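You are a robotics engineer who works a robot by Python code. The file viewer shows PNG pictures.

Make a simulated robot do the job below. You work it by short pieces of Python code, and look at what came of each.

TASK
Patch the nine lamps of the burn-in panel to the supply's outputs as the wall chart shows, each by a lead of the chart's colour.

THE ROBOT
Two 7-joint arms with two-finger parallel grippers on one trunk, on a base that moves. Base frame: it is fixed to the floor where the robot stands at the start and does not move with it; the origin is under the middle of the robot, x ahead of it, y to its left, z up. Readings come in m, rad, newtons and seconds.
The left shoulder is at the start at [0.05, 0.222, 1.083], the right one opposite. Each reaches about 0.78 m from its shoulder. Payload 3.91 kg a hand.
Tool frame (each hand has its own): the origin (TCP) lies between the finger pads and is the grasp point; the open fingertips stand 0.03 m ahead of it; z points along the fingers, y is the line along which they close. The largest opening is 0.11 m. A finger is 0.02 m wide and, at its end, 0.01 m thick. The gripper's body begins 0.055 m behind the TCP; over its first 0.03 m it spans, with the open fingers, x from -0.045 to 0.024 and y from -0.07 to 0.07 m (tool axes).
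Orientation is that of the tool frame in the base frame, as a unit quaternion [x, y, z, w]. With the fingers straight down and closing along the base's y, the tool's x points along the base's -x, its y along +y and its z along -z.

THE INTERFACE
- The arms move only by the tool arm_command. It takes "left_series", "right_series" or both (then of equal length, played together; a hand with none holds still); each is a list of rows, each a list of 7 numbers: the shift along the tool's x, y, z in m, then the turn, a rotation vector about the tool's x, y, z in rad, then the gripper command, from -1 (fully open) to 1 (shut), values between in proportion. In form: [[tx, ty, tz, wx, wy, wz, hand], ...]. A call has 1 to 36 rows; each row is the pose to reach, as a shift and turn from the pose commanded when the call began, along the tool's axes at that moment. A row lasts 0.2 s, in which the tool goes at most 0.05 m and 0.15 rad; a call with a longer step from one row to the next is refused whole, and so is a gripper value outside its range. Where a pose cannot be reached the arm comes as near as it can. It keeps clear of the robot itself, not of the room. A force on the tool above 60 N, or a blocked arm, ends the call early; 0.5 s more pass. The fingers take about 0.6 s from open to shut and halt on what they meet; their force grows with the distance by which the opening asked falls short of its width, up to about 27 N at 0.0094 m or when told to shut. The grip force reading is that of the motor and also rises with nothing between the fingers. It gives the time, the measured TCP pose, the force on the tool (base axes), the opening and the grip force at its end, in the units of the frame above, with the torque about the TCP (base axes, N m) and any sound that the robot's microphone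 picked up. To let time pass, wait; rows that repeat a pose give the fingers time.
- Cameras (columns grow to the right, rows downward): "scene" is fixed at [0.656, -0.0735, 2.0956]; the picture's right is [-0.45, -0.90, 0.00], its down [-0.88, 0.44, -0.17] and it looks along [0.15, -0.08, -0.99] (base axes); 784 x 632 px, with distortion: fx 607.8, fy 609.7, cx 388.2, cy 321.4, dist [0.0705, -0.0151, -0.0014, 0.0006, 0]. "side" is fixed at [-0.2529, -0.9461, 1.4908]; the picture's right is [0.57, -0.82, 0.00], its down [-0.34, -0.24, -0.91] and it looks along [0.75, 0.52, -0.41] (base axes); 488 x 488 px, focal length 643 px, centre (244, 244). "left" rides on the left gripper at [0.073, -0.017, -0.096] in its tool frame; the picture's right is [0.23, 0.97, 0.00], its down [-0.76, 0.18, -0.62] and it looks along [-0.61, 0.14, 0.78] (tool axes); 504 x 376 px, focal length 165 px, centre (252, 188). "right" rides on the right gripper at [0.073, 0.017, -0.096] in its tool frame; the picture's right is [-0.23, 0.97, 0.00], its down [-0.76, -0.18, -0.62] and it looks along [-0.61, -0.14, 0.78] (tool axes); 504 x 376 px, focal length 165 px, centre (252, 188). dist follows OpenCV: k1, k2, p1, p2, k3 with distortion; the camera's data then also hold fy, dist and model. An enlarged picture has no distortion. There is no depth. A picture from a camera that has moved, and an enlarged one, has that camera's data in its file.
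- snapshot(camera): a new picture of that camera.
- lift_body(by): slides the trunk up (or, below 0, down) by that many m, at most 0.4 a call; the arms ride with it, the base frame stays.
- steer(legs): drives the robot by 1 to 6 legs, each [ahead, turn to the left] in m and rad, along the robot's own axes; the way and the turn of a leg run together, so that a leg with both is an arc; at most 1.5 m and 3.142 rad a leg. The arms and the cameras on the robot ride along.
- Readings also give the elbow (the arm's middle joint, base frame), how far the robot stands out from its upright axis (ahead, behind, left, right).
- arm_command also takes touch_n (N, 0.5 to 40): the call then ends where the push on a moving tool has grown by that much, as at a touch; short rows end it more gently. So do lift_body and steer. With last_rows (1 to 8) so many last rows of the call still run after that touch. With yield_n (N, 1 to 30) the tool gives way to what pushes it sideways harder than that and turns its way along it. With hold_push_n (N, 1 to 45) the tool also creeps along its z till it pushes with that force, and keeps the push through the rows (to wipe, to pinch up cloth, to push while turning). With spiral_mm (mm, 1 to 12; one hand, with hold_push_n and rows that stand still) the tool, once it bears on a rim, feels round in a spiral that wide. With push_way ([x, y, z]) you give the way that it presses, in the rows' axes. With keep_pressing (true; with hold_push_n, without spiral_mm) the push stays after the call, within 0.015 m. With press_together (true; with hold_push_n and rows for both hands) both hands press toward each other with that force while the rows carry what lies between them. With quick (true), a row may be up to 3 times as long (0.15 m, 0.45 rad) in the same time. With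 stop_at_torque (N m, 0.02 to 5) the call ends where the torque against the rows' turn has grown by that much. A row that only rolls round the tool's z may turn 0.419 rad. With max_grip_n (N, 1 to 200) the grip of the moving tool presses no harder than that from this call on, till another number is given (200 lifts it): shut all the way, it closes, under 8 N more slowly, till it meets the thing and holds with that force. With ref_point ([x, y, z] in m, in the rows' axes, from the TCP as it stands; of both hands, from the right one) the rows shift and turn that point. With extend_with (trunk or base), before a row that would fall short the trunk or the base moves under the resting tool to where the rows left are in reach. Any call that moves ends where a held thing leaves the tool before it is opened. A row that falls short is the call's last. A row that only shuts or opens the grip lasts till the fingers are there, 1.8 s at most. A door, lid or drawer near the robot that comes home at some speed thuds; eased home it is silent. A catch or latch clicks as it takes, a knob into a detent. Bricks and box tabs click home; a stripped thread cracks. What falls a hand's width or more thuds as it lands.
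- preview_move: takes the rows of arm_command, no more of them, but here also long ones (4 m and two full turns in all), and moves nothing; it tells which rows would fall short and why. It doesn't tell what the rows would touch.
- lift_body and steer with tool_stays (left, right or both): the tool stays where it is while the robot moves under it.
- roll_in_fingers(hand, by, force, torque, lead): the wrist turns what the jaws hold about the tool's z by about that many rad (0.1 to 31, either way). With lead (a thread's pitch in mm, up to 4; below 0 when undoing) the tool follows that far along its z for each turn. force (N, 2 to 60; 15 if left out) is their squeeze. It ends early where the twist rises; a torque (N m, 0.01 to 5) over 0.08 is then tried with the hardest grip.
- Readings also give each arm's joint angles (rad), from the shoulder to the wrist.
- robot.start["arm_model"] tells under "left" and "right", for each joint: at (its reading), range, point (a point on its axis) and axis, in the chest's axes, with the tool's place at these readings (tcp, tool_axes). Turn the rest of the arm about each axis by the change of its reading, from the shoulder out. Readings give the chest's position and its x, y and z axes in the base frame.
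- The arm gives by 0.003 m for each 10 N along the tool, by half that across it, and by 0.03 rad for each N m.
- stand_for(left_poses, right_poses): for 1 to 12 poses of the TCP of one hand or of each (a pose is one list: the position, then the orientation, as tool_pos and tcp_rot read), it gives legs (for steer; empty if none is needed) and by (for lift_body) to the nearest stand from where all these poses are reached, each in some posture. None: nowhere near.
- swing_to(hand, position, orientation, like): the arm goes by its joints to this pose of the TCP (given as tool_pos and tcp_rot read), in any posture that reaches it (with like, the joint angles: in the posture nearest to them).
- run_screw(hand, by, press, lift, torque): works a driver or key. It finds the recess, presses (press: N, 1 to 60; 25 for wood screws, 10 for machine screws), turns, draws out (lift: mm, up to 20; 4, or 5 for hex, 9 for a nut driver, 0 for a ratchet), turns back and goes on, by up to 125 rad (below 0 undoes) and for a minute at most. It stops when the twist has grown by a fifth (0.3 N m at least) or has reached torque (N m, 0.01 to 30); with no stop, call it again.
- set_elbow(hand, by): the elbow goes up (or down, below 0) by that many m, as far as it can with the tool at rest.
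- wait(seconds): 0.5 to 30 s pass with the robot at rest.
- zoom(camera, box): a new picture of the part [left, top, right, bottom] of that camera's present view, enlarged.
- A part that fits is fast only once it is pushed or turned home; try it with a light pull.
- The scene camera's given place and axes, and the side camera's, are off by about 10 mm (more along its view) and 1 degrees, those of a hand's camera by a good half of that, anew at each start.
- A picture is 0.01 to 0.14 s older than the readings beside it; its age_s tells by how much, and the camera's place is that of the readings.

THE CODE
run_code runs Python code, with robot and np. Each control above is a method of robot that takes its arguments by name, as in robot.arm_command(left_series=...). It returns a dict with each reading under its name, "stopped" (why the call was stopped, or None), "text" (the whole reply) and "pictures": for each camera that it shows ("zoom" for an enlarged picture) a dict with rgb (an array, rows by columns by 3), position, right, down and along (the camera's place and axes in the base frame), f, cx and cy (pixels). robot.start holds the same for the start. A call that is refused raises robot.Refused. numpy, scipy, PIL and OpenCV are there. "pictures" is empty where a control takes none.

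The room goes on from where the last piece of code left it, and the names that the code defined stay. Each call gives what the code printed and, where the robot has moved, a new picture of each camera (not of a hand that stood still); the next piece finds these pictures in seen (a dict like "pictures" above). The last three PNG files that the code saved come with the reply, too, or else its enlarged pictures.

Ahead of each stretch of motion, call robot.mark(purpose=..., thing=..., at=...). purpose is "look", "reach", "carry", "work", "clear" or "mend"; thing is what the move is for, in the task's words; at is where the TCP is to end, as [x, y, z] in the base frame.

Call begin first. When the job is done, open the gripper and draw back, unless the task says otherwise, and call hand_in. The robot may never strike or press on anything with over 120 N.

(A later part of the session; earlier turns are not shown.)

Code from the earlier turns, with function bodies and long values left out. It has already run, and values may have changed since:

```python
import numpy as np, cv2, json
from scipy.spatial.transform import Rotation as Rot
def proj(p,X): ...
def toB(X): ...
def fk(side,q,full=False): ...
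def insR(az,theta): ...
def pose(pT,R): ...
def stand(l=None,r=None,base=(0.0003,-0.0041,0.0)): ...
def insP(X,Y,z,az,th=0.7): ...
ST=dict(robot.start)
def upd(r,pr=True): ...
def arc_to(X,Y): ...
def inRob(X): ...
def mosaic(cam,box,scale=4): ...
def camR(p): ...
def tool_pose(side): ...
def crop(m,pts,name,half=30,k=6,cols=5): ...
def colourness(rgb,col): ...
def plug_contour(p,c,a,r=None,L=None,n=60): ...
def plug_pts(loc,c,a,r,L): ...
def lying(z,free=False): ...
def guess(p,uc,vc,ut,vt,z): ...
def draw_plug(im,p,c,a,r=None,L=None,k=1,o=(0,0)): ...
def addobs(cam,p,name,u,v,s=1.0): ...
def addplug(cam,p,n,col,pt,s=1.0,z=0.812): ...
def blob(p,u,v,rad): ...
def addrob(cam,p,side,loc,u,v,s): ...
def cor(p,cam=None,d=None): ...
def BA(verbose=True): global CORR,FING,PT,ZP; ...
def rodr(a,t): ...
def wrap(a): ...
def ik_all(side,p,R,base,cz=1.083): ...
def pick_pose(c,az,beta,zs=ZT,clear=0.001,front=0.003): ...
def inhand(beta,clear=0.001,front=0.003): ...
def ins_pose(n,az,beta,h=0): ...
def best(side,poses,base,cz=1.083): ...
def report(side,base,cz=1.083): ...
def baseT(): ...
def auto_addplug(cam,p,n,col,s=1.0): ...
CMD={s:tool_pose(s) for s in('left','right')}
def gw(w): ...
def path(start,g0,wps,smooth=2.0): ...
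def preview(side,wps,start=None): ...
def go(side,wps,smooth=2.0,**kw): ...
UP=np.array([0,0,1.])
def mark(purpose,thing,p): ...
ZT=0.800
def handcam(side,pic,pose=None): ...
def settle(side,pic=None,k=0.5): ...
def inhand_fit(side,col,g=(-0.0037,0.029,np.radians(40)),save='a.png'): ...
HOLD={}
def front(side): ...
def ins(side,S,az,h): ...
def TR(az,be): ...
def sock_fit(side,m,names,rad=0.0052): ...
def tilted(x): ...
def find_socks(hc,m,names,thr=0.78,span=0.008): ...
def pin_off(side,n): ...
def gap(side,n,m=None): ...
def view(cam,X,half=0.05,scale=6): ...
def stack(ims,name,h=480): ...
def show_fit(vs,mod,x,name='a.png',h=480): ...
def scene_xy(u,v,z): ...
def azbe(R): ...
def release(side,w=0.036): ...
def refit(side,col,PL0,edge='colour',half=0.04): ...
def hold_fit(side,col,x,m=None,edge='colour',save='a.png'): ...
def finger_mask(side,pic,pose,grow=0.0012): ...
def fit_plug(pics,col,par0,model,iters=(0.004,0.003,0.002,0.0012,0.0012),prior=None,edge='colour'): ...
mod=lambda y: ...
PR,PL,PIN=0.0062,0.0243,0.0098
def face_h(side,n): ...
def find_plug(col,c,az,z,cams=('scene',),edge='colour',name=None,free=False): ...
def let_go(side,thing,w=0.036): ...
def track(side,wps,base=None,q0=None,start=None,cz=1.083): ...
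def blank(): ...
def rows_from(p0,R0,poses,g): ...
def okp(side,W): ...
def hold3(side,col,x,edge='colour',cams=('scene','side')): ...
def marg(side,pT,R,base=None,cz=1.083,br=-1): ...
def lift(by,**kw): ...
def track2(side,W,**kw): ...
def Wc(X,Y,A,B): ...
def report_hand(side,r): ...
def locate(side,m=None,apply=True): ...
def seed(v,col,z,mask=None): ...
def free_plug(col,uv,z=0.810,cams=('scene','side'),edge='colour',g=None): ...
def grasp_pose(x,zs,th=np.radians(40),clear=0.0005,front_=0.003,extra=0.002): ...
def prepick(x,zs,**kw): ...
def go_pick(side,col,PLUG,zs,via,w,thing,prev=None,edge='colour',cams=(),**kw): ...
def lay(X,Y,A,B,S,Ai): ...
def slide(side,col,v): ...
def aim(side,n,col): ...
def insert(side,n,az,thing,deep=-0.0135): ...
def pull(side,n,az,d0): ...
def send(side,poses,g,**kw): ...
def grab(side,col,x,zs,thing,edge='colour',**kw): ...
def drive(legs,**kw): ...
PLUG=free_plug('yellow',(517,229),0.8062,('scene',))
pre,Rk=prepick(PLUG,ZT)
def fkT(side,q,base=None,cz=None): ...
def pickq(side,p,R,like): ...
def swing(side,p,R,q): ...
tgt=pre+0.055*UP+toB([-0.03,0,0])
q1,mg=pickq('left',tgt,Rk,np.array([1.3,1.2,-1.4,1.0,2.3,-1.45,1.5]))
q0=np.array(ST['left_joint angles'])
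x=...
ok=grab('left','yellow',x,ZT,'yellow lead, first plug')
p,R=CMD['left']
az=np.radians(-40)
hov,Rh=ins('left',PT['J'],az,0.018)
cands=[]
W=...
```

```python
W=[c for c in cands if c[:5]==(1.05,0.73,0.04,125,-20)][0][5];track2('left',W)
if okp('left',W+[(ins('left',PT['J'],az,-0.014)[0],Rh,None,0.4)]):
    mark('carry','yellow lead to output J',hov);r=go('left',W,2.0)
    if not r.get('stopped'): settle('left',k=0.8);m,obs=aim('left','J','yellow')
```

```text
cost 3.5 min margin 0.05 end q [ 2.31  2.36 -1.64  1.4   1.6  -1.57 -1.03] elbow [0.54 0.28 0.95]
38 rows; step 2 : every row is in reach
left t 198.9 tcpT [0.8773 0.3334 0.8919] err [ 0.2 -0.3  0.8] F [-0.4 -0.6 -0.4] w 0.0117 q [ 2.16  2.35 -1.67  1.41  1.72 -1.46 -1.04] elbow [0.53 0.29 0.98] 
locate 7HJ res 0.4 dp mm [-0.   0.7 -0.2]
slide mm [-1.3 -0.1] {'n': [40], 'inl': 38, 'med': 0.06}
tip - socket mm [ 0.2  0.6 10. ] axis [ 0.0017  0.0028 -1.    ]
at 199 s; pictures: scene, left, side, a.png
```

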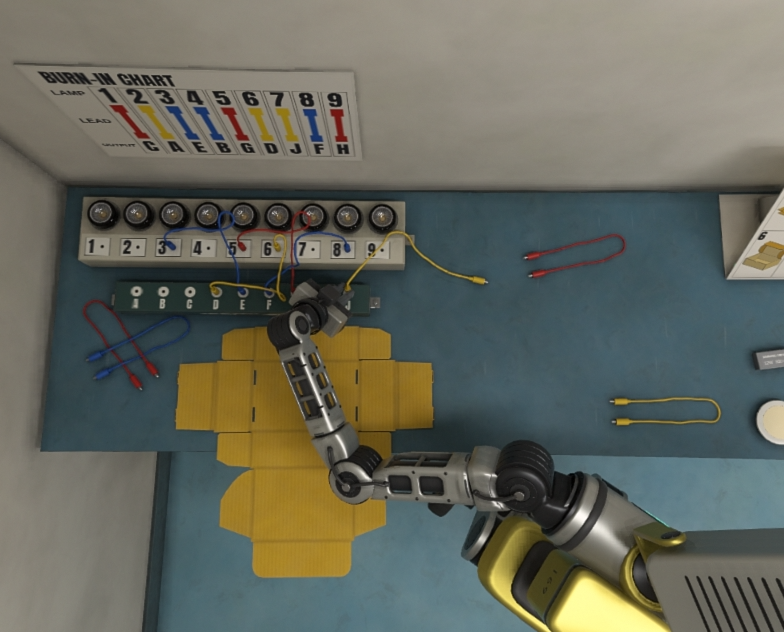

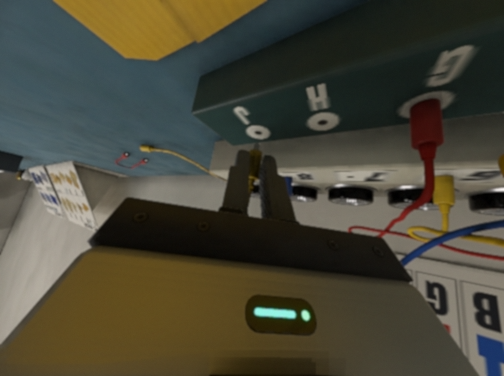

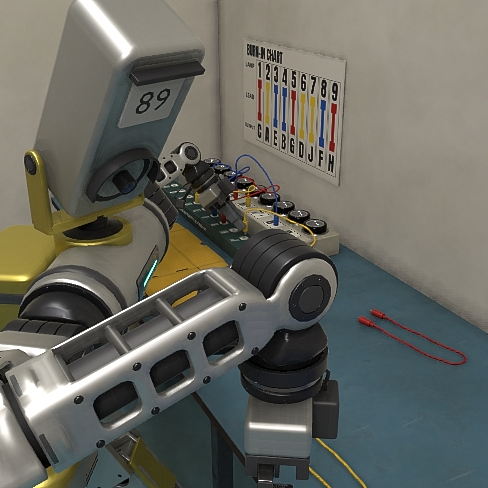

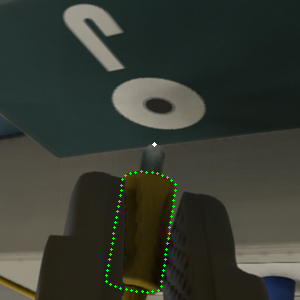

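```python
def depth_fit(side,col,v):
    p,R=CMD[side];c,th=HOLD[side];a=front(side)[1];n0=np.array([np.cos(th),0,-np.sin(th)]);v['mask']=finger_mask(side,v,(p,R))
    mod=lambda y:(p+R@(c+a*y[0]+n0*y[1]+[0,y[2],0]),R@a,PR,PL)
    y,info=fit_plug([v],col,[0,0,0],mod,prior=[.004,.01,.0003]);print('n now',round(c@n0*1000,1),'depth fit mm',np.round(y*1000,1),info);return y
v=view('left',PT['J']+0.012*UP,0.035);y=depth_fit('left','yellow',v)
vs=[v,view('scene',PT['J']+0.03*UP,0.035),view('side',PT['J']+0.03*UP,0.035)]
p,R=CMD['left'];show_fit(vs,lambda y:(p+R@HOLD['left'][0],R@front('left')[1],PR,PL),None,h=360)
```

```text
n now -20.5 depth fit mm [ 0.1 -0.3 -0.1] {'n': [40], 'inl': 37, 'med': 0.05}
at 199 s; pictures: a.png
```

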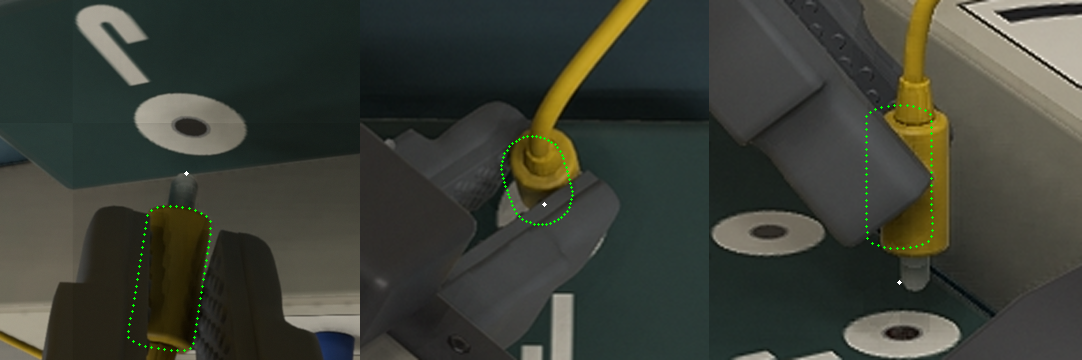

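```python
def body_mask(side,pic,pose):
    p,R=pose;mk=finger_mask(side,pic,pose)
    if np.linalg.norm(pic['position']-p)>0.3:
        for box in([(-0.028,0.026),(-0.058,0.058),(-0.105,-0.05)],[(-0.048,-0.02),(-0.02,0.02),(-0.11,-0.06)]):
            pts=np.array([[a,b,c] for a in box[0] for b in box[1] for c in box[2]]);cv2.fillConvexPoly(mk,cv2.convexHull(proj(pic,p+pts@R.T).astype(np.int32)),1)
    return mk
def hold_hover(side,n,col,cams=('scene','side')):
    p,R=CMD[side];c,th=HOLD[side];a=front(side)[1];n0=np.array([np.cos(th),0,-np.sin(th)])
    vs=[view(k,p+R@c-0.008*UP,0.035) for k in(side,*cams)]
    for v in vs: v['mask']=body_mask(side,v,(p,R))
    mod=lambda y:(p+R@(c+a*y[0]+n0*y[1]+[0,y[2],0]),R@[np.sin(th+y[3]),0,np.cos(th+y[3])],PR,PL)
    y,info=fit_plug(vs,col,[0,0,0,0],mod,prior=[.004,.003,.0005,.04],iters=(0.004,0.004,0.003,0.002,0.0012,0.0012))
    use=sum(info['n'][1:])>=15
    if not use:
        mod,y=slide(side,col,vs[0])
    else: HOLD[side]=(c+a*y[0]+n0*y[1],th+y[3]);print('hover fit mm',np.round(y[:3]*1000,1),'dtilt',round(np.degrees(y[3]),1),'n',round(HOLD[side][0]@n0*1000,1),info)
    show_fit(vs,mod,y,h=300)
def aim(side,n,col,cams=('scene','side')):
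    m,obs=locate(side);hold_hover(side,n,col,cams);pin_off(side,n);return m,obs
hold_hover('left','J','yellow');pin_off('left','J')
```

```text
hover fit mm [ 1.3 -2.8  0.3] dtilt 0.6 n -23.3 {'n': [39, 38, 48], 'inl': 116, 'med': 0.09}
tip - socket mm [ 2.2 -1.1  8.7] axis [-0.0061  0.0093 -0.9999]
at 199 s; pictures: a.png
```

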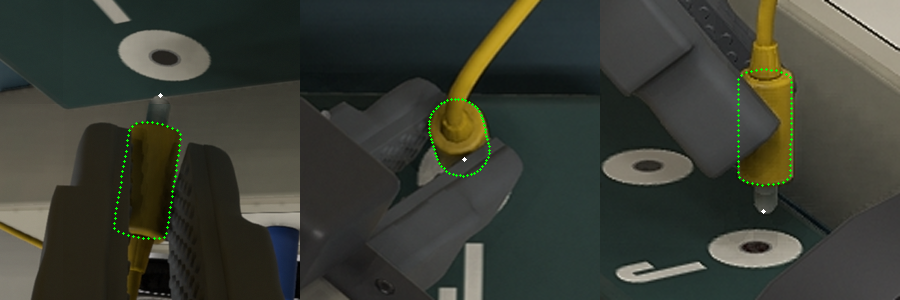

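```python
ok=insert('left','J',az,'yellow lead: plug into output J')
PLUG=free_plug('yellow',(479,280),0.808)
```

```text
left t 200.4 tcpT [0.875  0.3349 0.8782] err [ 0.2 -0.7  3.4] F [-1.7  3.6  6.3] w 0.0117 q [ 2.18  2.37 -1.71  1.4   1.72 -1.43 -1.08] elbow [0.53 0.29 0.97] 
face at 5.5
left t 201.8 tcpT [0.8747 0.3356 0.8727] err [-0.1  0.1 13.4] F [-2.4  4.  22.8] w 0.0117 q [ 2.2   2.38 -1.73  1.38  1.73 -1.41 -1.11] elbow [0.53 0.28 0.97] ['heard: snap']
locate 7H res 0.2 dp mm [-0.1 -0.4 -1.5]
face - socket mm [ 0.8 -0.6 -1. ]
left t 202.6 tcpT [0.8767 0.3344 0.8732] err [ 1.9 -1.2 -0.9] F [ 0.4 -1.8 -0.5] w 0.0117 q [ 2.19  2.37 -1.72  1.38  1.73 -1.43 -1.09] elbow [0.53 0.29 0.97] 
locate 7H res 0.4 dp mm [-1.   0.7 -1.6]
face - socket mm [ 0.9 -0.7 -1.1]
CHECK pull
plug [0.9272 0.0379 0.81  ] [-101.9712    6.3145] {'n': [71, 0], 'inl': 67, 'med': 0.15}
at 203 s; pictures: scene, left, side, a.png
```

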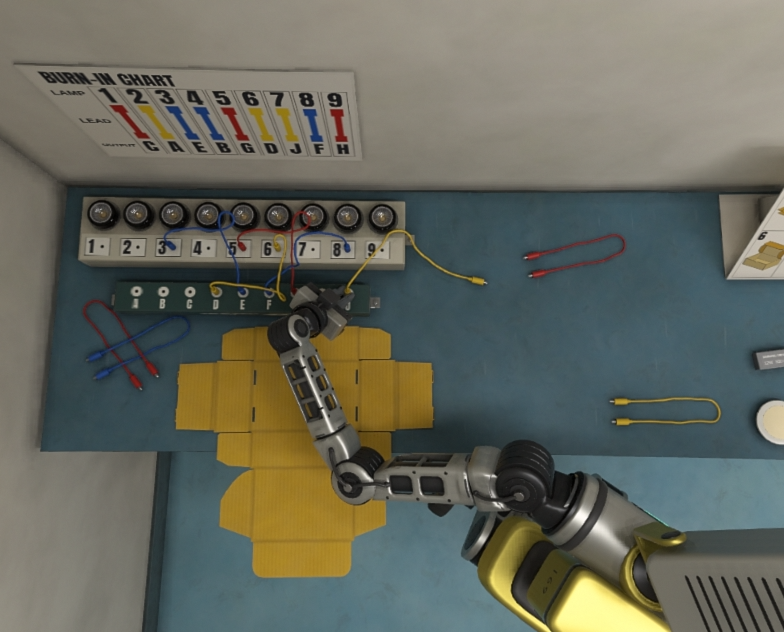

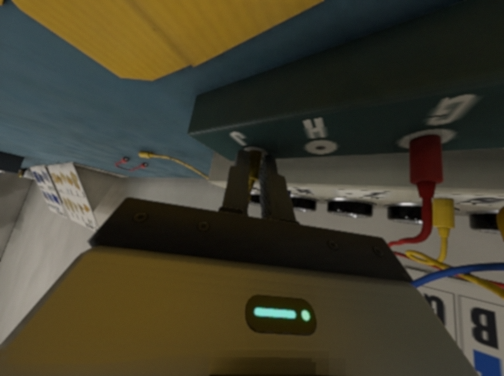

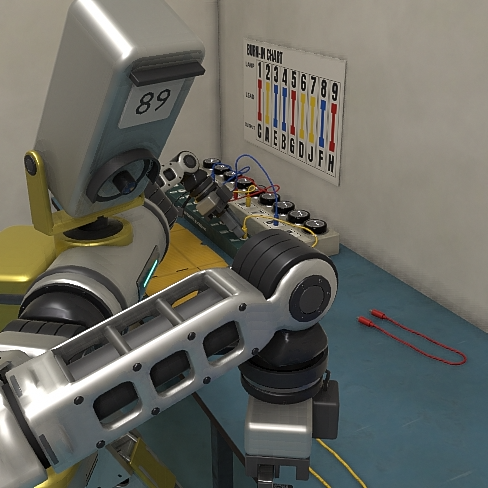

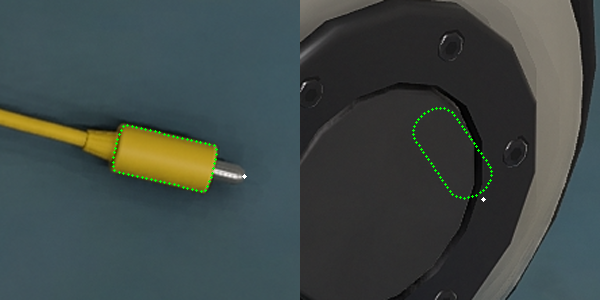

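```python
def pull(side,n,az,d0,first=True):
    h=d0[2]+0.0025
    r=send(side,[ins(side,PT[n],az,h_) for h_ in ((-0.005,d0[2]+0.001,h) if first else (h+0.0016,))],1.0)
    if first and ST[side+'_ft_force'][2]>-1.3: r=send(side,[ins(side,PT[n],az,h+0.0016)],1.0)
    d=gap(side,n);ok=d[2]-d0[2]<0.0007 and ST[side+'_ft_force'][2]<-1.0;print('HOLDS' if ok else 'CHECK pull');return ok
ok=pull('left','J',az,np.array([0,0,-0.001]),False)
def two_view(side,col,x,edge='colour',cams=('scene',)):
    vs=[view(k,toB(x[:3]),0.04) for k in(side,*cams)]
    for v in vs: v['mask']=body_mask(side,v,CMD[side])
    y,info=fit_plug(vs,col,x,tilted,prior=[.01,.01,.002,.3,.15],edge=edge);print('2view',y[:3],np.degrees(y[3:]),info);show_fit(vs,tilted,y,h=300);return y
if ok:
    PLUG[2]=0.8075;PLUG[4]=np.radians(5)
    x=go_pick('left','yellow',PLUG,ZT,[([0.85,0.24,0.99],TR(175,-15)),([0.90,0.10,0.97],TR(230,20))],0.034,'yellow lead, second plug','yellow lead at output J')
    if x is not None: y=two_view('left','yellow',x)
```

```text
left t 203.0 tcpT [0.8767 0.3344 0.8733] err [ 1.9 -1.2 -2.6] F [ 2. -3. -4.] w 0.0117 q [ 2.18  2.37 -1.72  1.39  1.73 -1.43 -1.08] elbow [0.52 0.29 0.97] 
locate 7H res 0.3 dp mm [-0.7  0.6 -1.7]
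face - socket mm [ 1.2 -0.7 -1.1]
HOLDS
25 rows; step 1 : every row is in reach
left t 203.7 tcpT [0.8748 0.3355 0.8732] err [-0.  -0.1 -0.9] F [-0.1 -0.3  0.2] w 0.0295 q [ 2.2   2.37 -1.71  1.39  1.71 -1.44 -1.08] elbow [0.53 0.29 0.97] 
left t 209.1 tcpT [0.9347 0.0614 0.8544] err [ 2.3 -1.6 -1.5] F [ 0.6  0.1 -0.7] w 0.0337 q [ 1.26  1.65 -1.62  1.4   2.5  -1.24  1.4 ] elbow [0.7  0.26 1.08] 
plug [0.9269 0.0378 0.8075] [-102.759    5.   ] moved mm [-0.3 -0.1] {'n': [72], 'inl': 66, 'med': 0.15}
2view [0.9275 0.0386 0.81  ] [-102.9446    5.2594] {'n': [72, 46], 'inl': 99, 'med': 0.12}
at 209 s; pictures: scene, left, side, a.png
```

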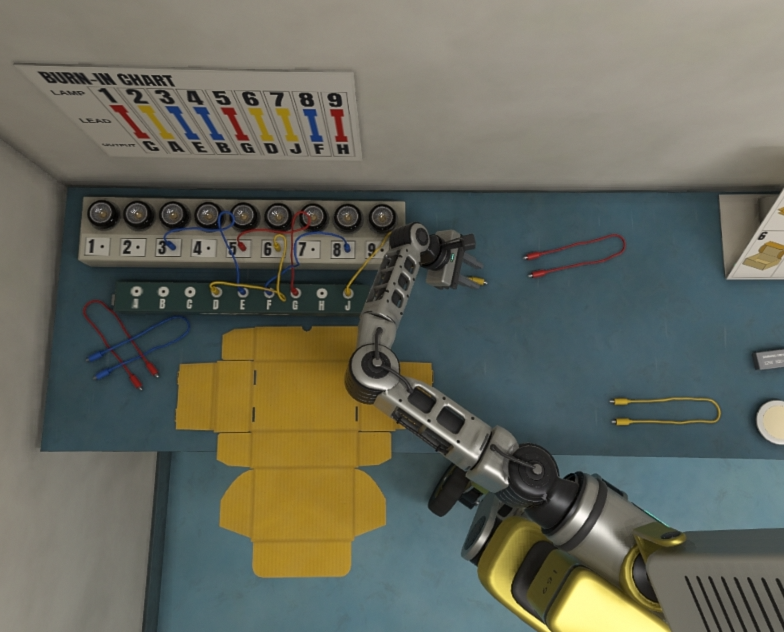

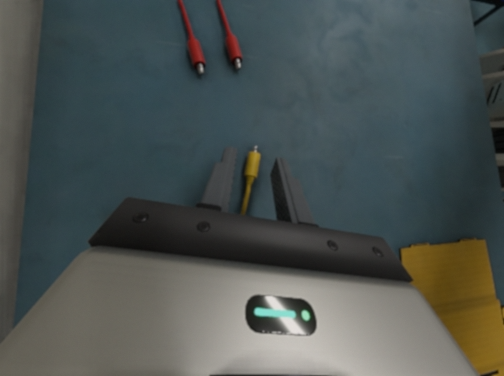

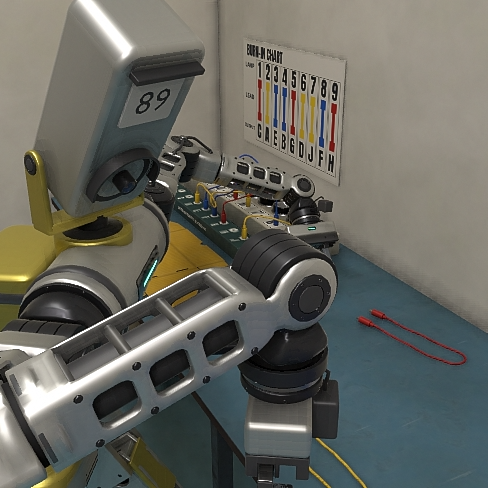

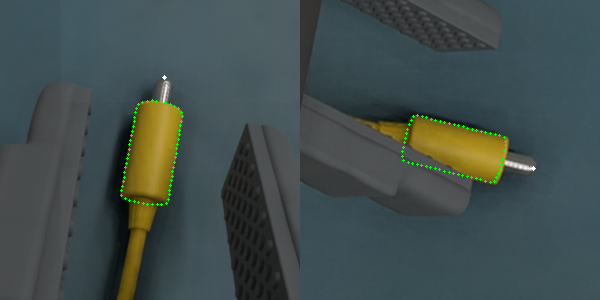

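```python
ok=grab('left','yellow',x,ZT,'yellow lead, second plug',clear=-0.0005)
p,R=CMD['left'];A,B=azbe(R);az=np.radians(12);hov,Rh=ins('left',PT['7'],az,0.019)
W=[(p+0.04*UP,R,None,0.6),(toB([0.88,0.13,0.96]),TR(A-25,5),None,1),(toB([0.86,0.30,1.01]),TR(200,-33),None,1),(hov-0.07*Rh[:,2]+0.02*UP,Rh,None,0.7),(hov,Rh,None,0.35)]
if ok and okp('left',W+[(ins('left',PT['7'],az,-0.014)[0],Rh,None,0.4)]):
    mark('carry','yellow lead to lamp 7',hov);r=go('left',W)
    if not r.get('stopped'): settle('left',k=0.8);m,obs=aim('left','7','yellow')
```

```text
left t 210.7 tcpT [0.9294 0.0566 0.8289] err [-1.6  0.7  1. ] F [ 0.1  0.3 -0.1] w 0.0117 q [ 1.22  1.62 -1.66  1.39  2.54 -1.18  1.34] elbow [0.7  0.26 1.08] 
hold [-0.0017  0.      0.0267] 40.2 shift mm [-1.1  0.9 -0.5] dtilt 0.2 {'n': [36, 35, 0], 'inl': 54, 'med': 0.19}
26 rows; step 1 : every row is in reach
left t 216.0 tcpT [0.9696 0.3924 0.9067] err [2.2 0.8 1.5] F [-0.   0.7  0.2] w 0.0117 q [ 1.78  2.14 -1.72  1.4   1.39 -0.88  0.11] elbow [0.56 0.31 1.06] 
locate 79 res 0.2 dp mm [-1.  -1.3 -0.6]
slide mm [-0.2 -0.2] {'n': [40], 'inl': 38, 'med': 0.06}
tip - socket mm [ 0.6 -0.7  9.9] axis [-0.003  -0.0023 -1.    ]
at 216 s; pictures: scene, left, side, a.png
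```

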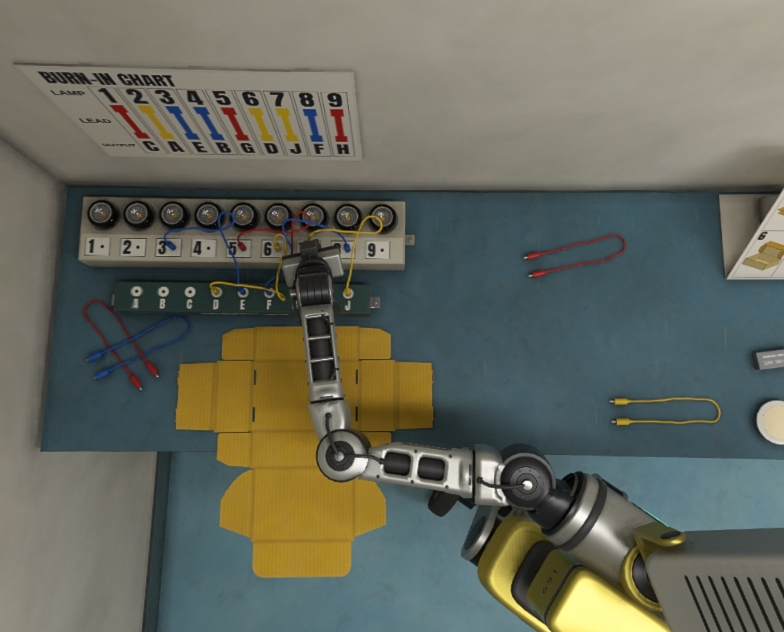

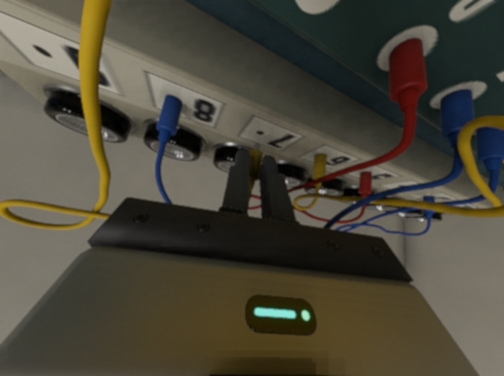

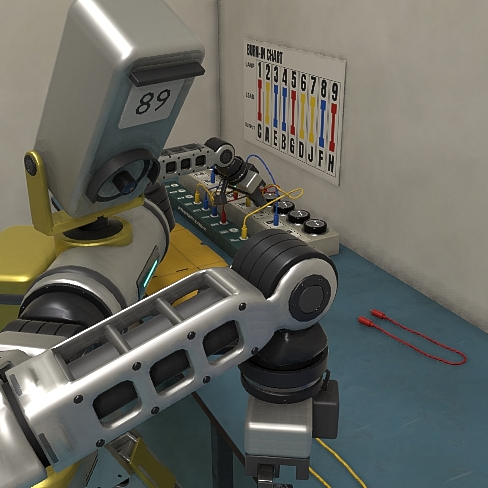

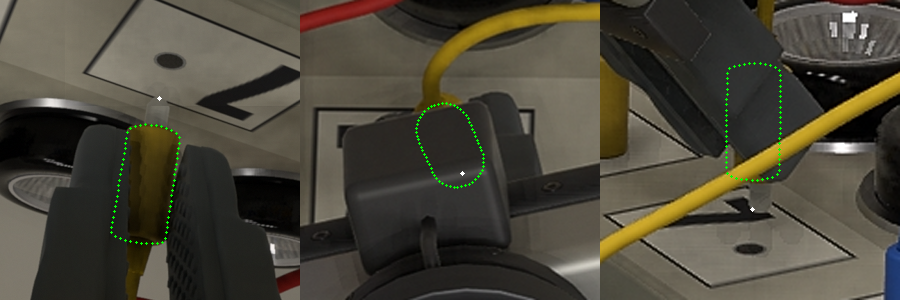

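```python
def nudge(side,n,col,dn,cams=('scene','side')):
    c,th=HOLD[side];HOLD[side]=(c+dn*np.array([np.cos(th),0,-np.sin(th)]),th);p,R=CMD[side]
    vs=[view(k,p+R@c-0.012*UP,0.03) for k in(side,*cams)];mod,y=slide(side,col,vs[0]);show_fit(vs,mod,y,h=330);pin_off(side,n)
nudge('left','7','yellow',-0.002)
```

```text
slide mm [0.9 0.1] {'n': [40], 'inl': 37, 'med': 0.07}
tip - socket mm [ 2.5 -0.3  9. ] axis [-0.003  -0.0023 -1.    ]
at 216 s; pictures: a.png
```

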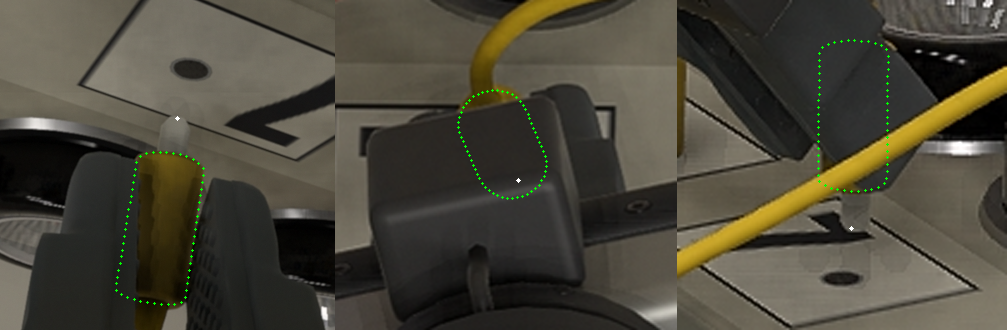

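```python
ok=insert('left','7',az,'yellow lead: plug into lamp 7')
PLUG=free_plug('red',(537,274),0.8062);PLUGb=free_plug('red',(531,256),0.8062)
```

```text
left t 217.4 tcpT [0.9648 0.3912 0.8929] err [-0.7  0.   4. ] F [-0.4  2.8  6.1] w 0.0117 q [ 1.79  2.15 -1.78  1.42  1.38 -0.82  0.11] elbow [0.56 0.31 1.05] 
face at 6.2
left t 218.9 tcpT [0.9661 0.3914 0.8881] err [ 0.7  0.3 14.7] F [-3.7  2.3 21.6] w 0.0117 q [ 1.8   2.16 -1.81  1.41  1.38 -0.78  0.11] elbow [0.56 0.31 1.05] ['heard: snap']
locate 9 res 0.1 dp mm [-2.  -1.2 -1.6]
face - socket mm [-0.4 -0.6  0.3]
left t 219.7 tcpT [0.9661 0.3912 0.887 ] err [ 0.7  0.  -2.7] F [ 1.1  2.1 -2.7] w 0.0117 q [ 1.78  2.15 -1.78  1.41  1.39 -0.82  0.11] elbow [0.56 0.31 1.05] 
locate 9 res 0.0 dp mm [-0.9 -0.8 -0.3]
face - socket mm [-0.1 -0.7 -0.1]
HOLDS
plug [ 0.9433 -0.094   0.8066] [103.9407  -0.4597] {'n': [60, 73], 'inl': 126, 'med': 0.09}
plug [ 0.984  -0.0841  0.8065] [104.3799  -0.3957] {'n': [62, 73], 'inl': 126, 'med': 0.11}
at 220 s; pictures: scene, left, side, a.png
```

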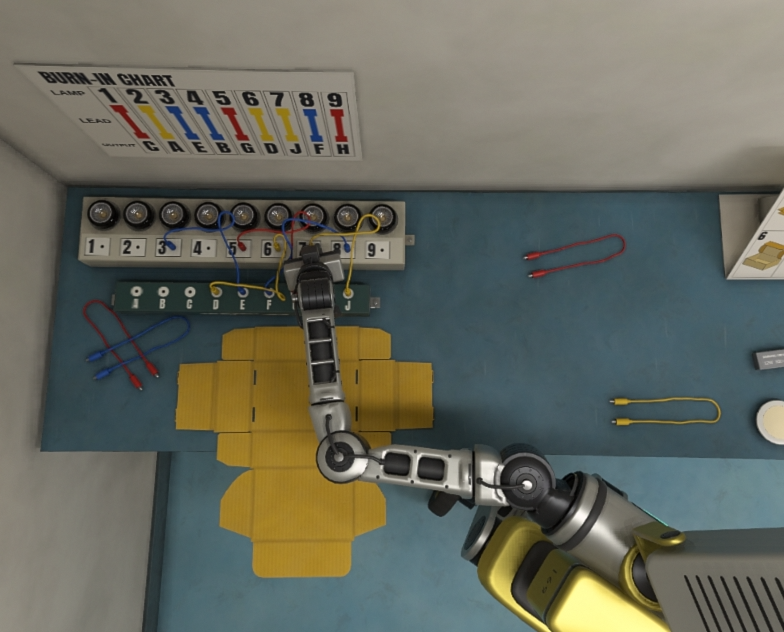

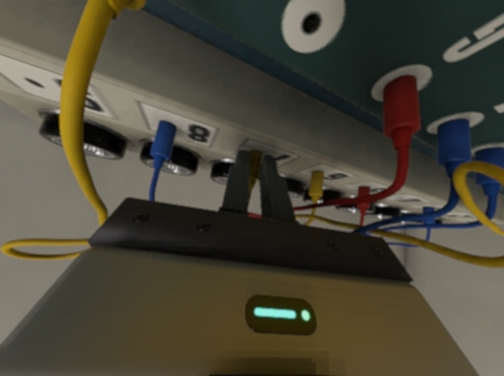

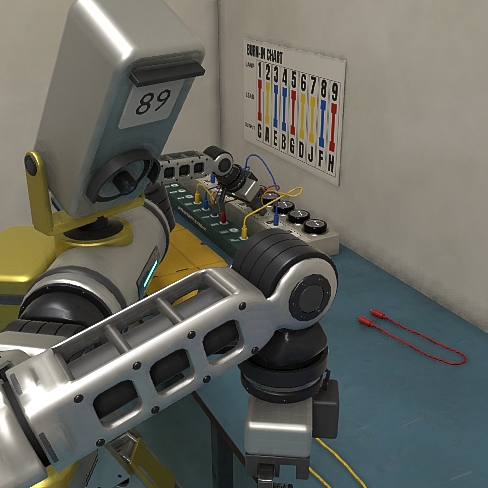

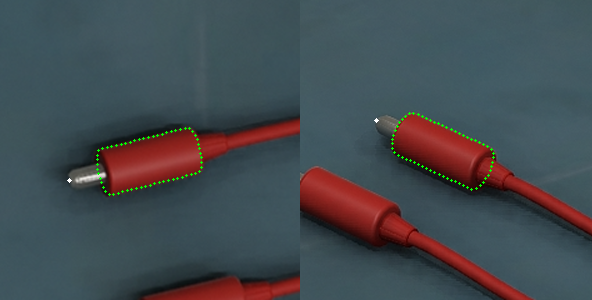

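```python
PLUG[2]=ZT+PR;PLUG[4]=0
def go_pick(side,col,PLUG,zs,via,w,thing,prev=None,edge='colour',back=0.06,**kw):
    p,R=CMD[side];pre,Rk=prepick(PLUG,zs,**kw)
    W=([(p-back*R[:,2]+0.01*UP,R,None,0.6)] if prev else [])+[(toB(a),b,gw(w),1) for a,b in via]+[(pre+0.04*UP,Rk,gw(w),1),(pre,Rk,None,0.5)]
    if not(okp(side,W) and okp(side,W+[(*grasp_pose(PLUG,zs,**kw),None,0.4)])): track2(side,W);return None
    if prev: let_go(side,prev,min(w,0.027))
    mark('reach',thing,pre);r=go(side,W);settle(side,k=0.7)
    if r.get('stopped'): return None
    x,v=refit(side,col,PLUG,edge);show_fit([v],tilted,x,h=300);return x
x=go_pick('left','red',PLUG,ZT,[([0.85,0.25,1.02],TR(170,-22)),([0.90,0.02,0.98],TR(125,18))],0.030,'red lead, first plug','yellow lead at lamp 7',back=0.085)
```

```text
23 rows; step 1 : left hand would fall short: row 20, 21, 22, 23 (row 20: joint 1, 2 at its end (1 is at the shoulder); short by 0.031 m and 0.105 rad; another posture of the arm reaches the last pose; with extend_with the robot looks for a place from which the rows are in reach)
cost 1011.5 min margin 0.02 end q [ 1.72  0.36 -2.45  0.95  1.93 -1.85 -0.36] elbow [ 0.82 -0.07  1.11]
at 220 s; pictures: scene, side
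```

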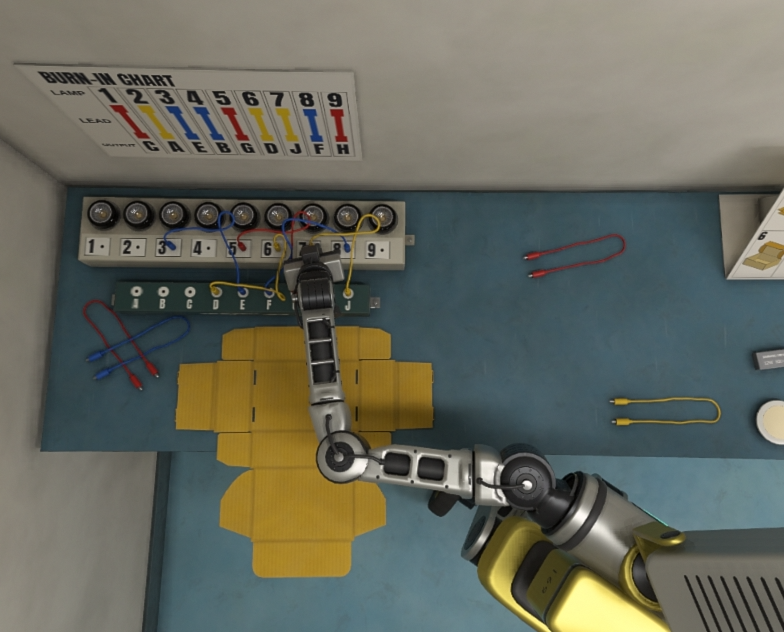

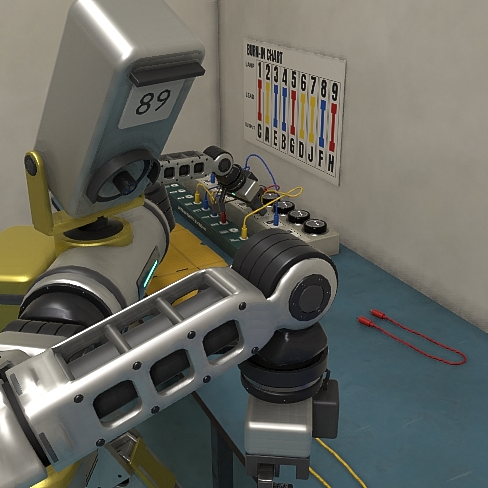

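```python
def quiet(side,W):
    poses,g=path(CMD[side],1,W);st=int(np.ceil(len(poses)/36));sel=list(range(len(poses)-1,-1,-st))[::-1]
    t=robot.preview_move(**{side+'_series':rows_from(*CMD[side],[poses[i] for i in sel],1)})['text']
    return ('every row' in t),len(poses),t[t.find('('):][:70]
p,R=CMD['left'];pre,Rk=prepick(PLUG,ZT);blank()
VIA=[[([0.86,0.25,1.0],TR(190,-40)),([0.90,0.02,0.94],TR(160,-25)),([0.93,-0.08,0.91],TR(120,20))],
     [([0.88,0.25,1.0],TR(190,-40)),([0.95,0.05,0.93],TR(170,-35)),([0.95,-0.08,0.91],TR(125,10))],
     [([0.86,0.25,1.0],TR(200,-40)),([0.92,0.0,0.92],TR(180,-30))],
     [([0.88,0.25,1.0],TR(190,-40)),([0.97,0.05,0.93],TR(150,-20))]]
for via in VIA:
    W=[(p-0.085*R[:,2]+0.01*UP,R,None,0.6)]+[(toB(a),b,None,1) for a,b in via]+[(pre+0.04*UP,Rk,None,1),(pre,Rk,None,0.5)]
    print(quiet('left',W),quiet('left',W+[(*grasp_pose(PLUG,ZT),None,0.4)]));track2('left',W)
```

```text
(True, 27, 'h') (True, 29, 'h')
cost 2.2 min margin 0.1 end q [ 1.72  0.36 -2.45  0.95  1.93 -1.85 -0.36] elbow [ 0.82 -0.07  1.11]
(True, 28, 'h') (True, 30, 'h')
cost 3.4 min margin 0.1 end q [ 1.72  0.36 -2.45  0.95  1.93 -1.85 -0.36] elbow [ 0.82 -0.07  1.11]
(True, 29, 'h') (True, 31, 'h')
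cost 3.9 min margin 0.1 end q [ 1.72  0.36 -2.45  0.95  1.93 -1.85 -0.36] elbow [ 0.82 -0.07  1.11]
(True, 26, 'h') (True, 28, 'h')
cost 4.4 min margin 0.1 end q [ 1.72  0.36 -2.45  0.95  1.93 -1.85 -0.36] elbow [ 0.82 -0.07  1.11]
at 220 s; pictures: scene, side
```

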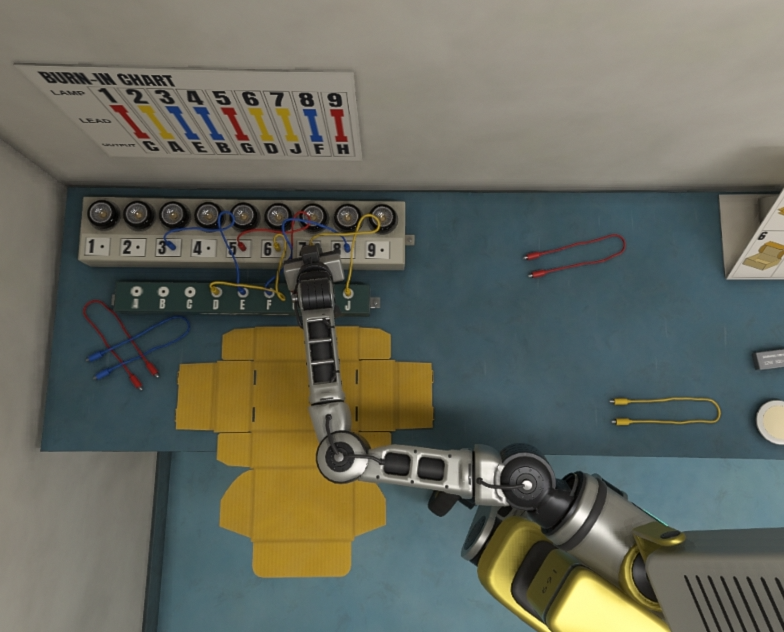

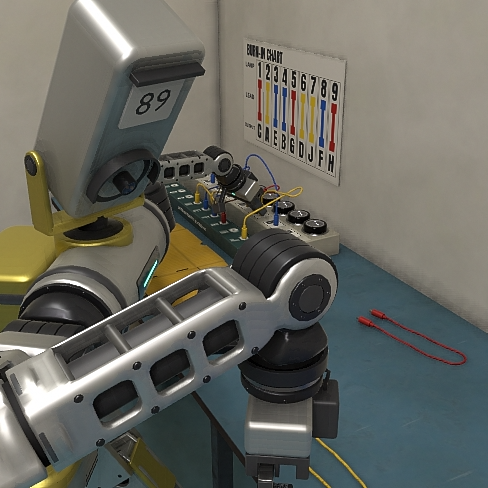

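```python
x=go_pick('left','red',PLUG,ZT,VIA[0],0.030,'red lead, first plug','yellow lead at lamp 7',back=0.085)
```

```text
27 rows; step 1 : every row is in reach
29 rows; step 1 : every row is in reach
left t 220.5 tcpT [0.9649 0.3914 0.8881] err [-0.5  0.2  0.2] F [-0.   0.5 -0.5] w 0.0267 q [ 1.78  2.15 -1.78  1.41  1.39 -0.82  0.11] elbow [0.56 0.31 1.05] 
left t 226.3 tcpT [ 0.948  -0.1216  0.8532] err [-2.  -0.5 -0.7] F [0.1 0.6 0. ] w 0.0297 q [ 1.62  0.45 -2.14  0.96  1.68 -1.99 -0.31] elbow [ 0.83 -0.05  1.08] 
plug [ 0.9434 -0.0939  0.8062] [104.0291   0.    ] moved mm [0.1 0.1] {'n': [71], 'inl': 53, 'med': 0.16}
at 226 s; pictures: scene, left, side, a.png
```

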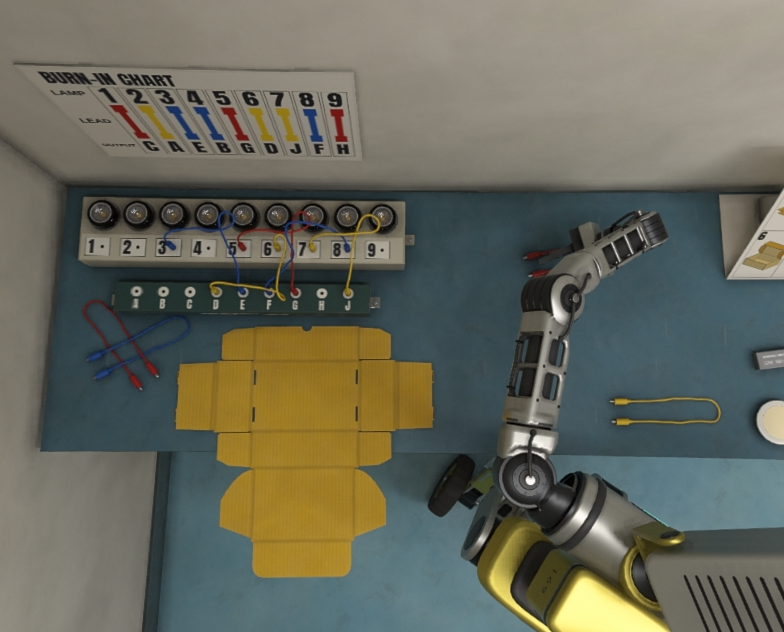

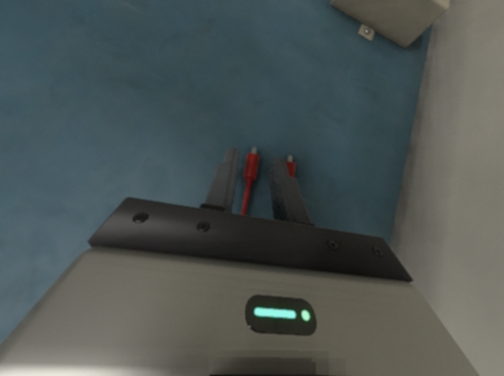

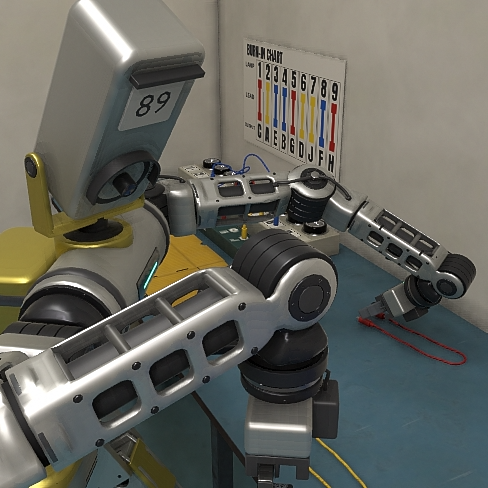

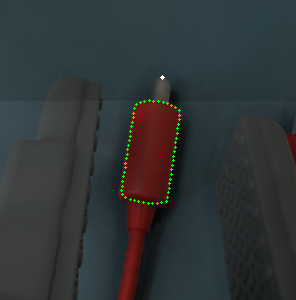

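```python
ok=grab('left','red',x,ZT,'red lead, first plug',clear=-0.0003)
p,R=CMD['left'];A,B=azbe(R);az=np.radians(-42);hov,Rh=ins('left',PT['H'],az,0.019)
W=[(p+0.04*UP,R,None,0.5),(toB([0.90,-0.04,0.93]),TR(120,10),None,1)]
if ok and okp('left',W):
    mark('carry','red lead to output H',hov);go('left',W);lift(0.10);cands=[]
    for Z,X,Y in ((1.17,0.70,0.18),(1.17,0.73,0.18),(1.15,0.72,0.15),(1.12,0.70,0.15),(1.17,0.76,0.16)):
      for A2,B2 in ((105,-35),(120,-20),(125,-40)):
        W=[(toB([0.82,0.04,Z-0.03]),TR(125,-20),None,1),(toB([X,Y,Z]),TR(A2,B2),None,0.65),(toB([X+0.03,Y+0.06,Z-0.08]),TR(A2+5,B2),None,0.55),(toB([0.81,0.345,1.0]),TR(133,-38),None,0.7),(hov+0.035*UP,Rh,None,0.8),(hov,Rh,None,0.4)]
        q=quiet('left',W);q2=quiet('left',W+[(ins('left',PT['H'],az,-0.014)[0],Rh,None,0.4)]);print(Z,X,Y,A2,B2,q,q2[0])
        if q[0] and q2[0]: cands.append(W)
    if cands: track2('left',cands[0])
```

```text
left t 227.7 tcpT [ 0.9481 -0.1132  0.8272] err [-0.2  0.3  0.6] F [-0.8 -0.9  2.8] w 0.0111 q [ 1.58  0.44 -2.18  0.94  1.7  -1.93 -0.31] elbow [ 0.82 -0.05  1.07] 
hold [-0.003   0.      0.0284] 40.6 shift mm [-0.2  0.2  0.1] dtilt 0.6 {'n': [39, 39, 7], 'inl': 64, 'med': 0.19}
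9 rows; step 1 : every row is in reach
left t 229.9 tcpT [ 0.8989 -0.0401  0.9288] err [-1.1 -0.1 -1.2] F [ 0.6 -0.  -0.5] w 0.0111 q [ 2.    1.25 -1.98  1.82  1.71 -1.71  0.09] elbow [0.77 0.18 1.12] 
t 231.8 stopped None baseT [ 0.3673 -0.1427] -34.2 chest z 1.1838
left err mm [-0.5  0.6 -1.6]
right err mm [0.3 0.5 0.9]
1.17 0.7 0.18 105 -35 (True, 26, 'h') True
1.17 0.7 0.18 120 -20 (True, 26, 'h') True
1.17 0.7 0.18 125 -40 (False, 26, '(row 14: joint 2, 6 at its end (1 is at the shoulder); short by 0.026 ') False
1.17 0.73 0.18 105 -35 (True, 25, 'h') True
1.17 0.73 0.18 120 -20 (True, 25, 'h') True
1.17 0.73 0.18 125 -40 (True, 25, 'h') True
1.15 0.72 0.15 105 -35 (True, 25, 'h') True
1.15 0.72 0.15 120 -20 (True, 25, 'h') True
1.15 0.72 0.15 125 -40 (False, 25, '(row 13: joint 2, 6 at its end (1 is at the shoulder); short by 0.017 ') False
1.12 0.7 0.15 105 -35 (False, 25, '(row 12: joint 2, 6 at its end (1 is at the shoulder); short by 0.017 ') False
1.12 0.7 0.15 120 -20 (False, 25, '(row 13: joint 2, 6 at its end (1 is at the shoulder); short by 0.007 ') False
1.12 0.7 0.15 125 -40 (False, 25, '(row 10: joint 2, 6 at its end (1 is at the shoulder); short by 0.005 ') False
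1.17 0.76 0.16 105 -35 (True, 24, 'h') True
1.17 0.76 0.16 120 -20 (True, 24, 'h') True
1.17 0.76 0.16 125 -40 (True, 24, 'h') True
cost 3.6 min margin 0.02 end q [ 2.46  2.28 -1.8   0.9   1.55 -1.51 -1.47] elbow [0.58 0.27 1.04]
at 233 s; pictures: scene, right, left, side, a.png
```

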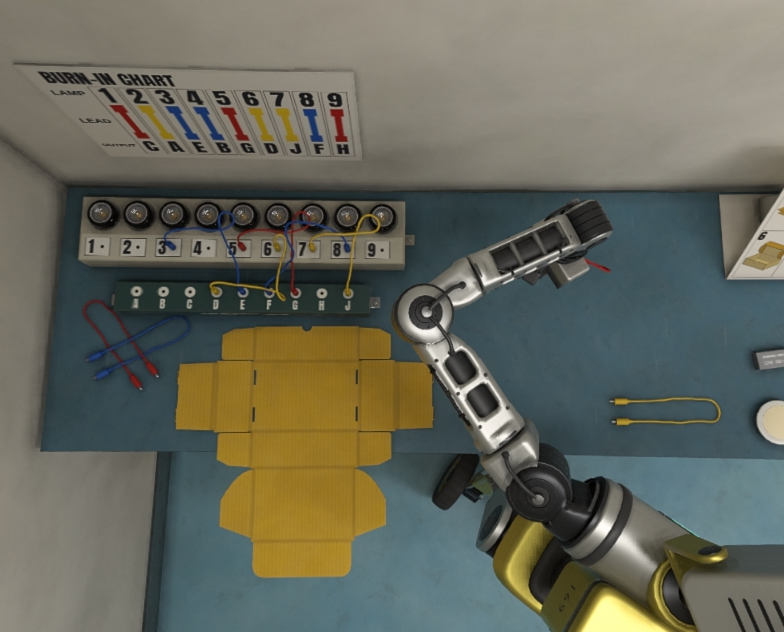

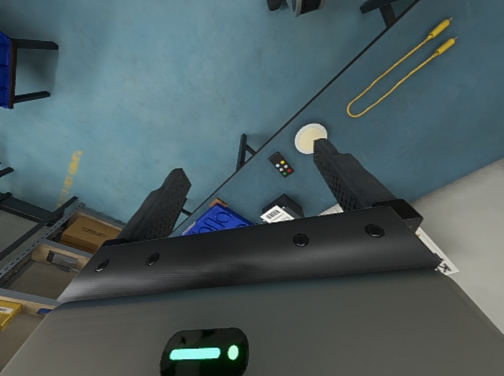

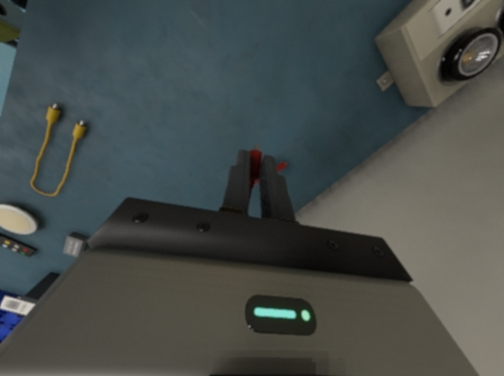

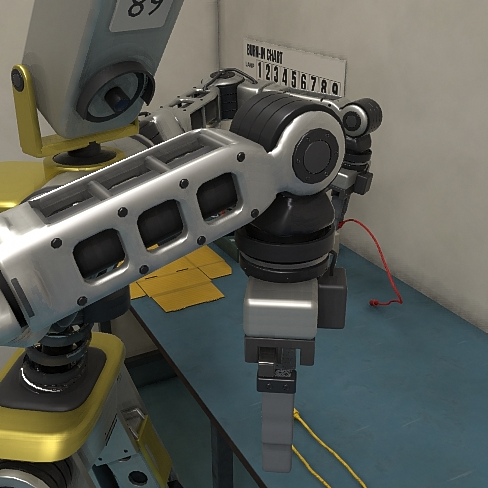

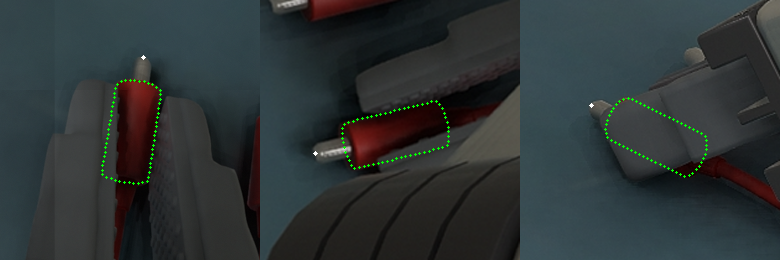

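```python
W=cands[2];r=go('left',W,2.0)
if not r.get('stopped'): settle('left',k=0.8);m,obs=aim('left','H','red')
```

```text
left t 238.6 tcpT [0.8755 0.3912 0.891 ] err [-2.4  0.9  0.4] F [-0.4  0.4  0. ] w 0.0111 q [ 2.32  2.26 -1.9   0.9   1.76 -1.41 -1.48] elbow [0.57 0.28 1.06] 
locate H res 0.1 dp mm [-0.7  0.5 -0.7]
hover fit mm [ 1.  -2.   0.2] dtilt 0.2 n -22.8 {'n': [37, 35, 0], 'inl': 70, 'med': 0.08}
tip - socket mm [-1.  -0.3  8. ] axis [ 0.0038 -0.0039 -1.    ]
at 239 s; pictures: scene, left, side, a.png
```

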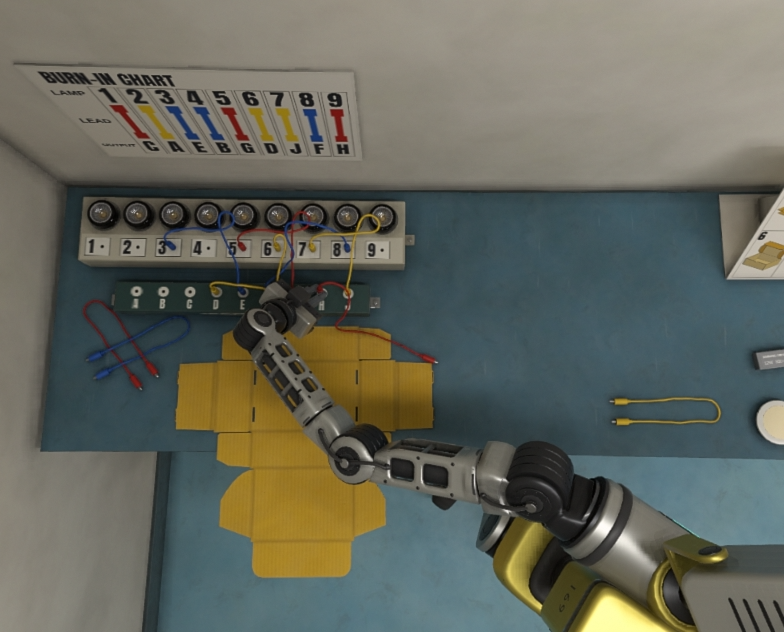

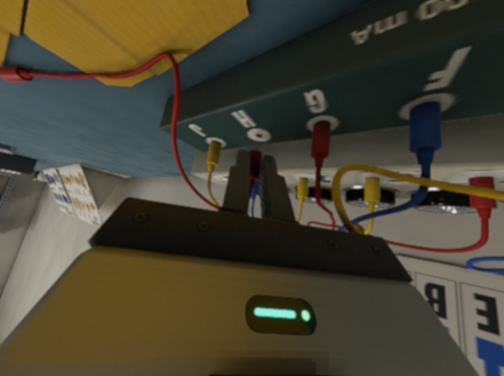

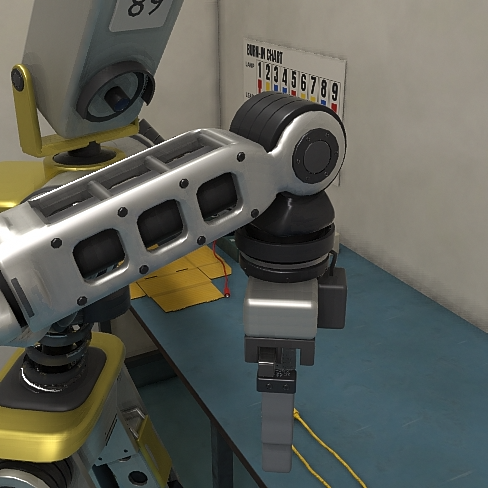

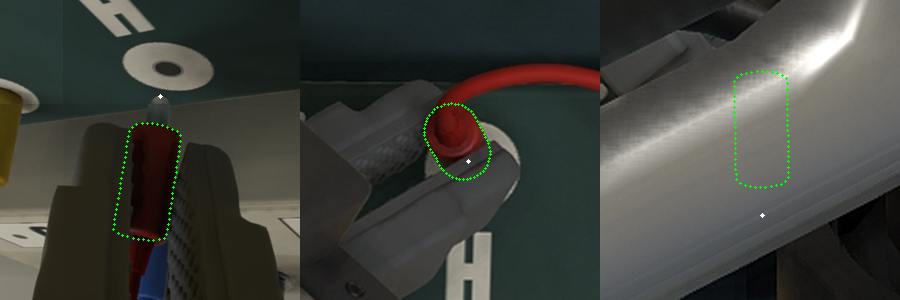

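```python
ok=insert('left','H',az,'red lead: plug into output H')
PLUG=free_plug('red',(428,358),0.808)
```

```text
left t 240.4 tcpT [0.878  0.3902 0.8783] err [ 1.7 -1.5  3.7] F [-4.1  1.5  7. ] w 0.0111 q [ 2.35  2.25 -1.94  0.86  1.75 -1.4  -1.51] elbow [0.57 0.28 1.06] 
face at 5.6
left t 241.8 tcpT [0.8776 0.3917 0.8725] err [ 1.2 -0.  13.4] F [-7.   2.7 25.8] w 0.0111 q [ 2.38  2.24 -1.96  0.82  1.75 -1.39 -1.55] elbow [0.58 0.28 1.06] ['heard: snap']
locate  res 0.0 dp mm [0. 0. 0.]
face - socket mm [ 1.6 -0.1  0.2]
left t 242.6 tcpT [0.8779 0.3898 0.8734] err [ 1.5 -1.9 -1.8] F [-1.5 -2.3 -7. ] w 0.011 q [ 2.36  2.25 -1.95  0.86  1.74 -1.4  -1.51] elbow [0.58 0.28 1.06] 
locate  res 0.0 dp mm [0. 0. 0.]
face - socket mm [ 1.  -1.7  0.5]
HOLDS
plug [0.7559 0.1475 0.8063] [-113.6452    2.0288] {'n': [69, 69], 'inl': 133, 'med': 0.1}
at 243 s; pictures: scene, left, side, a.png
```

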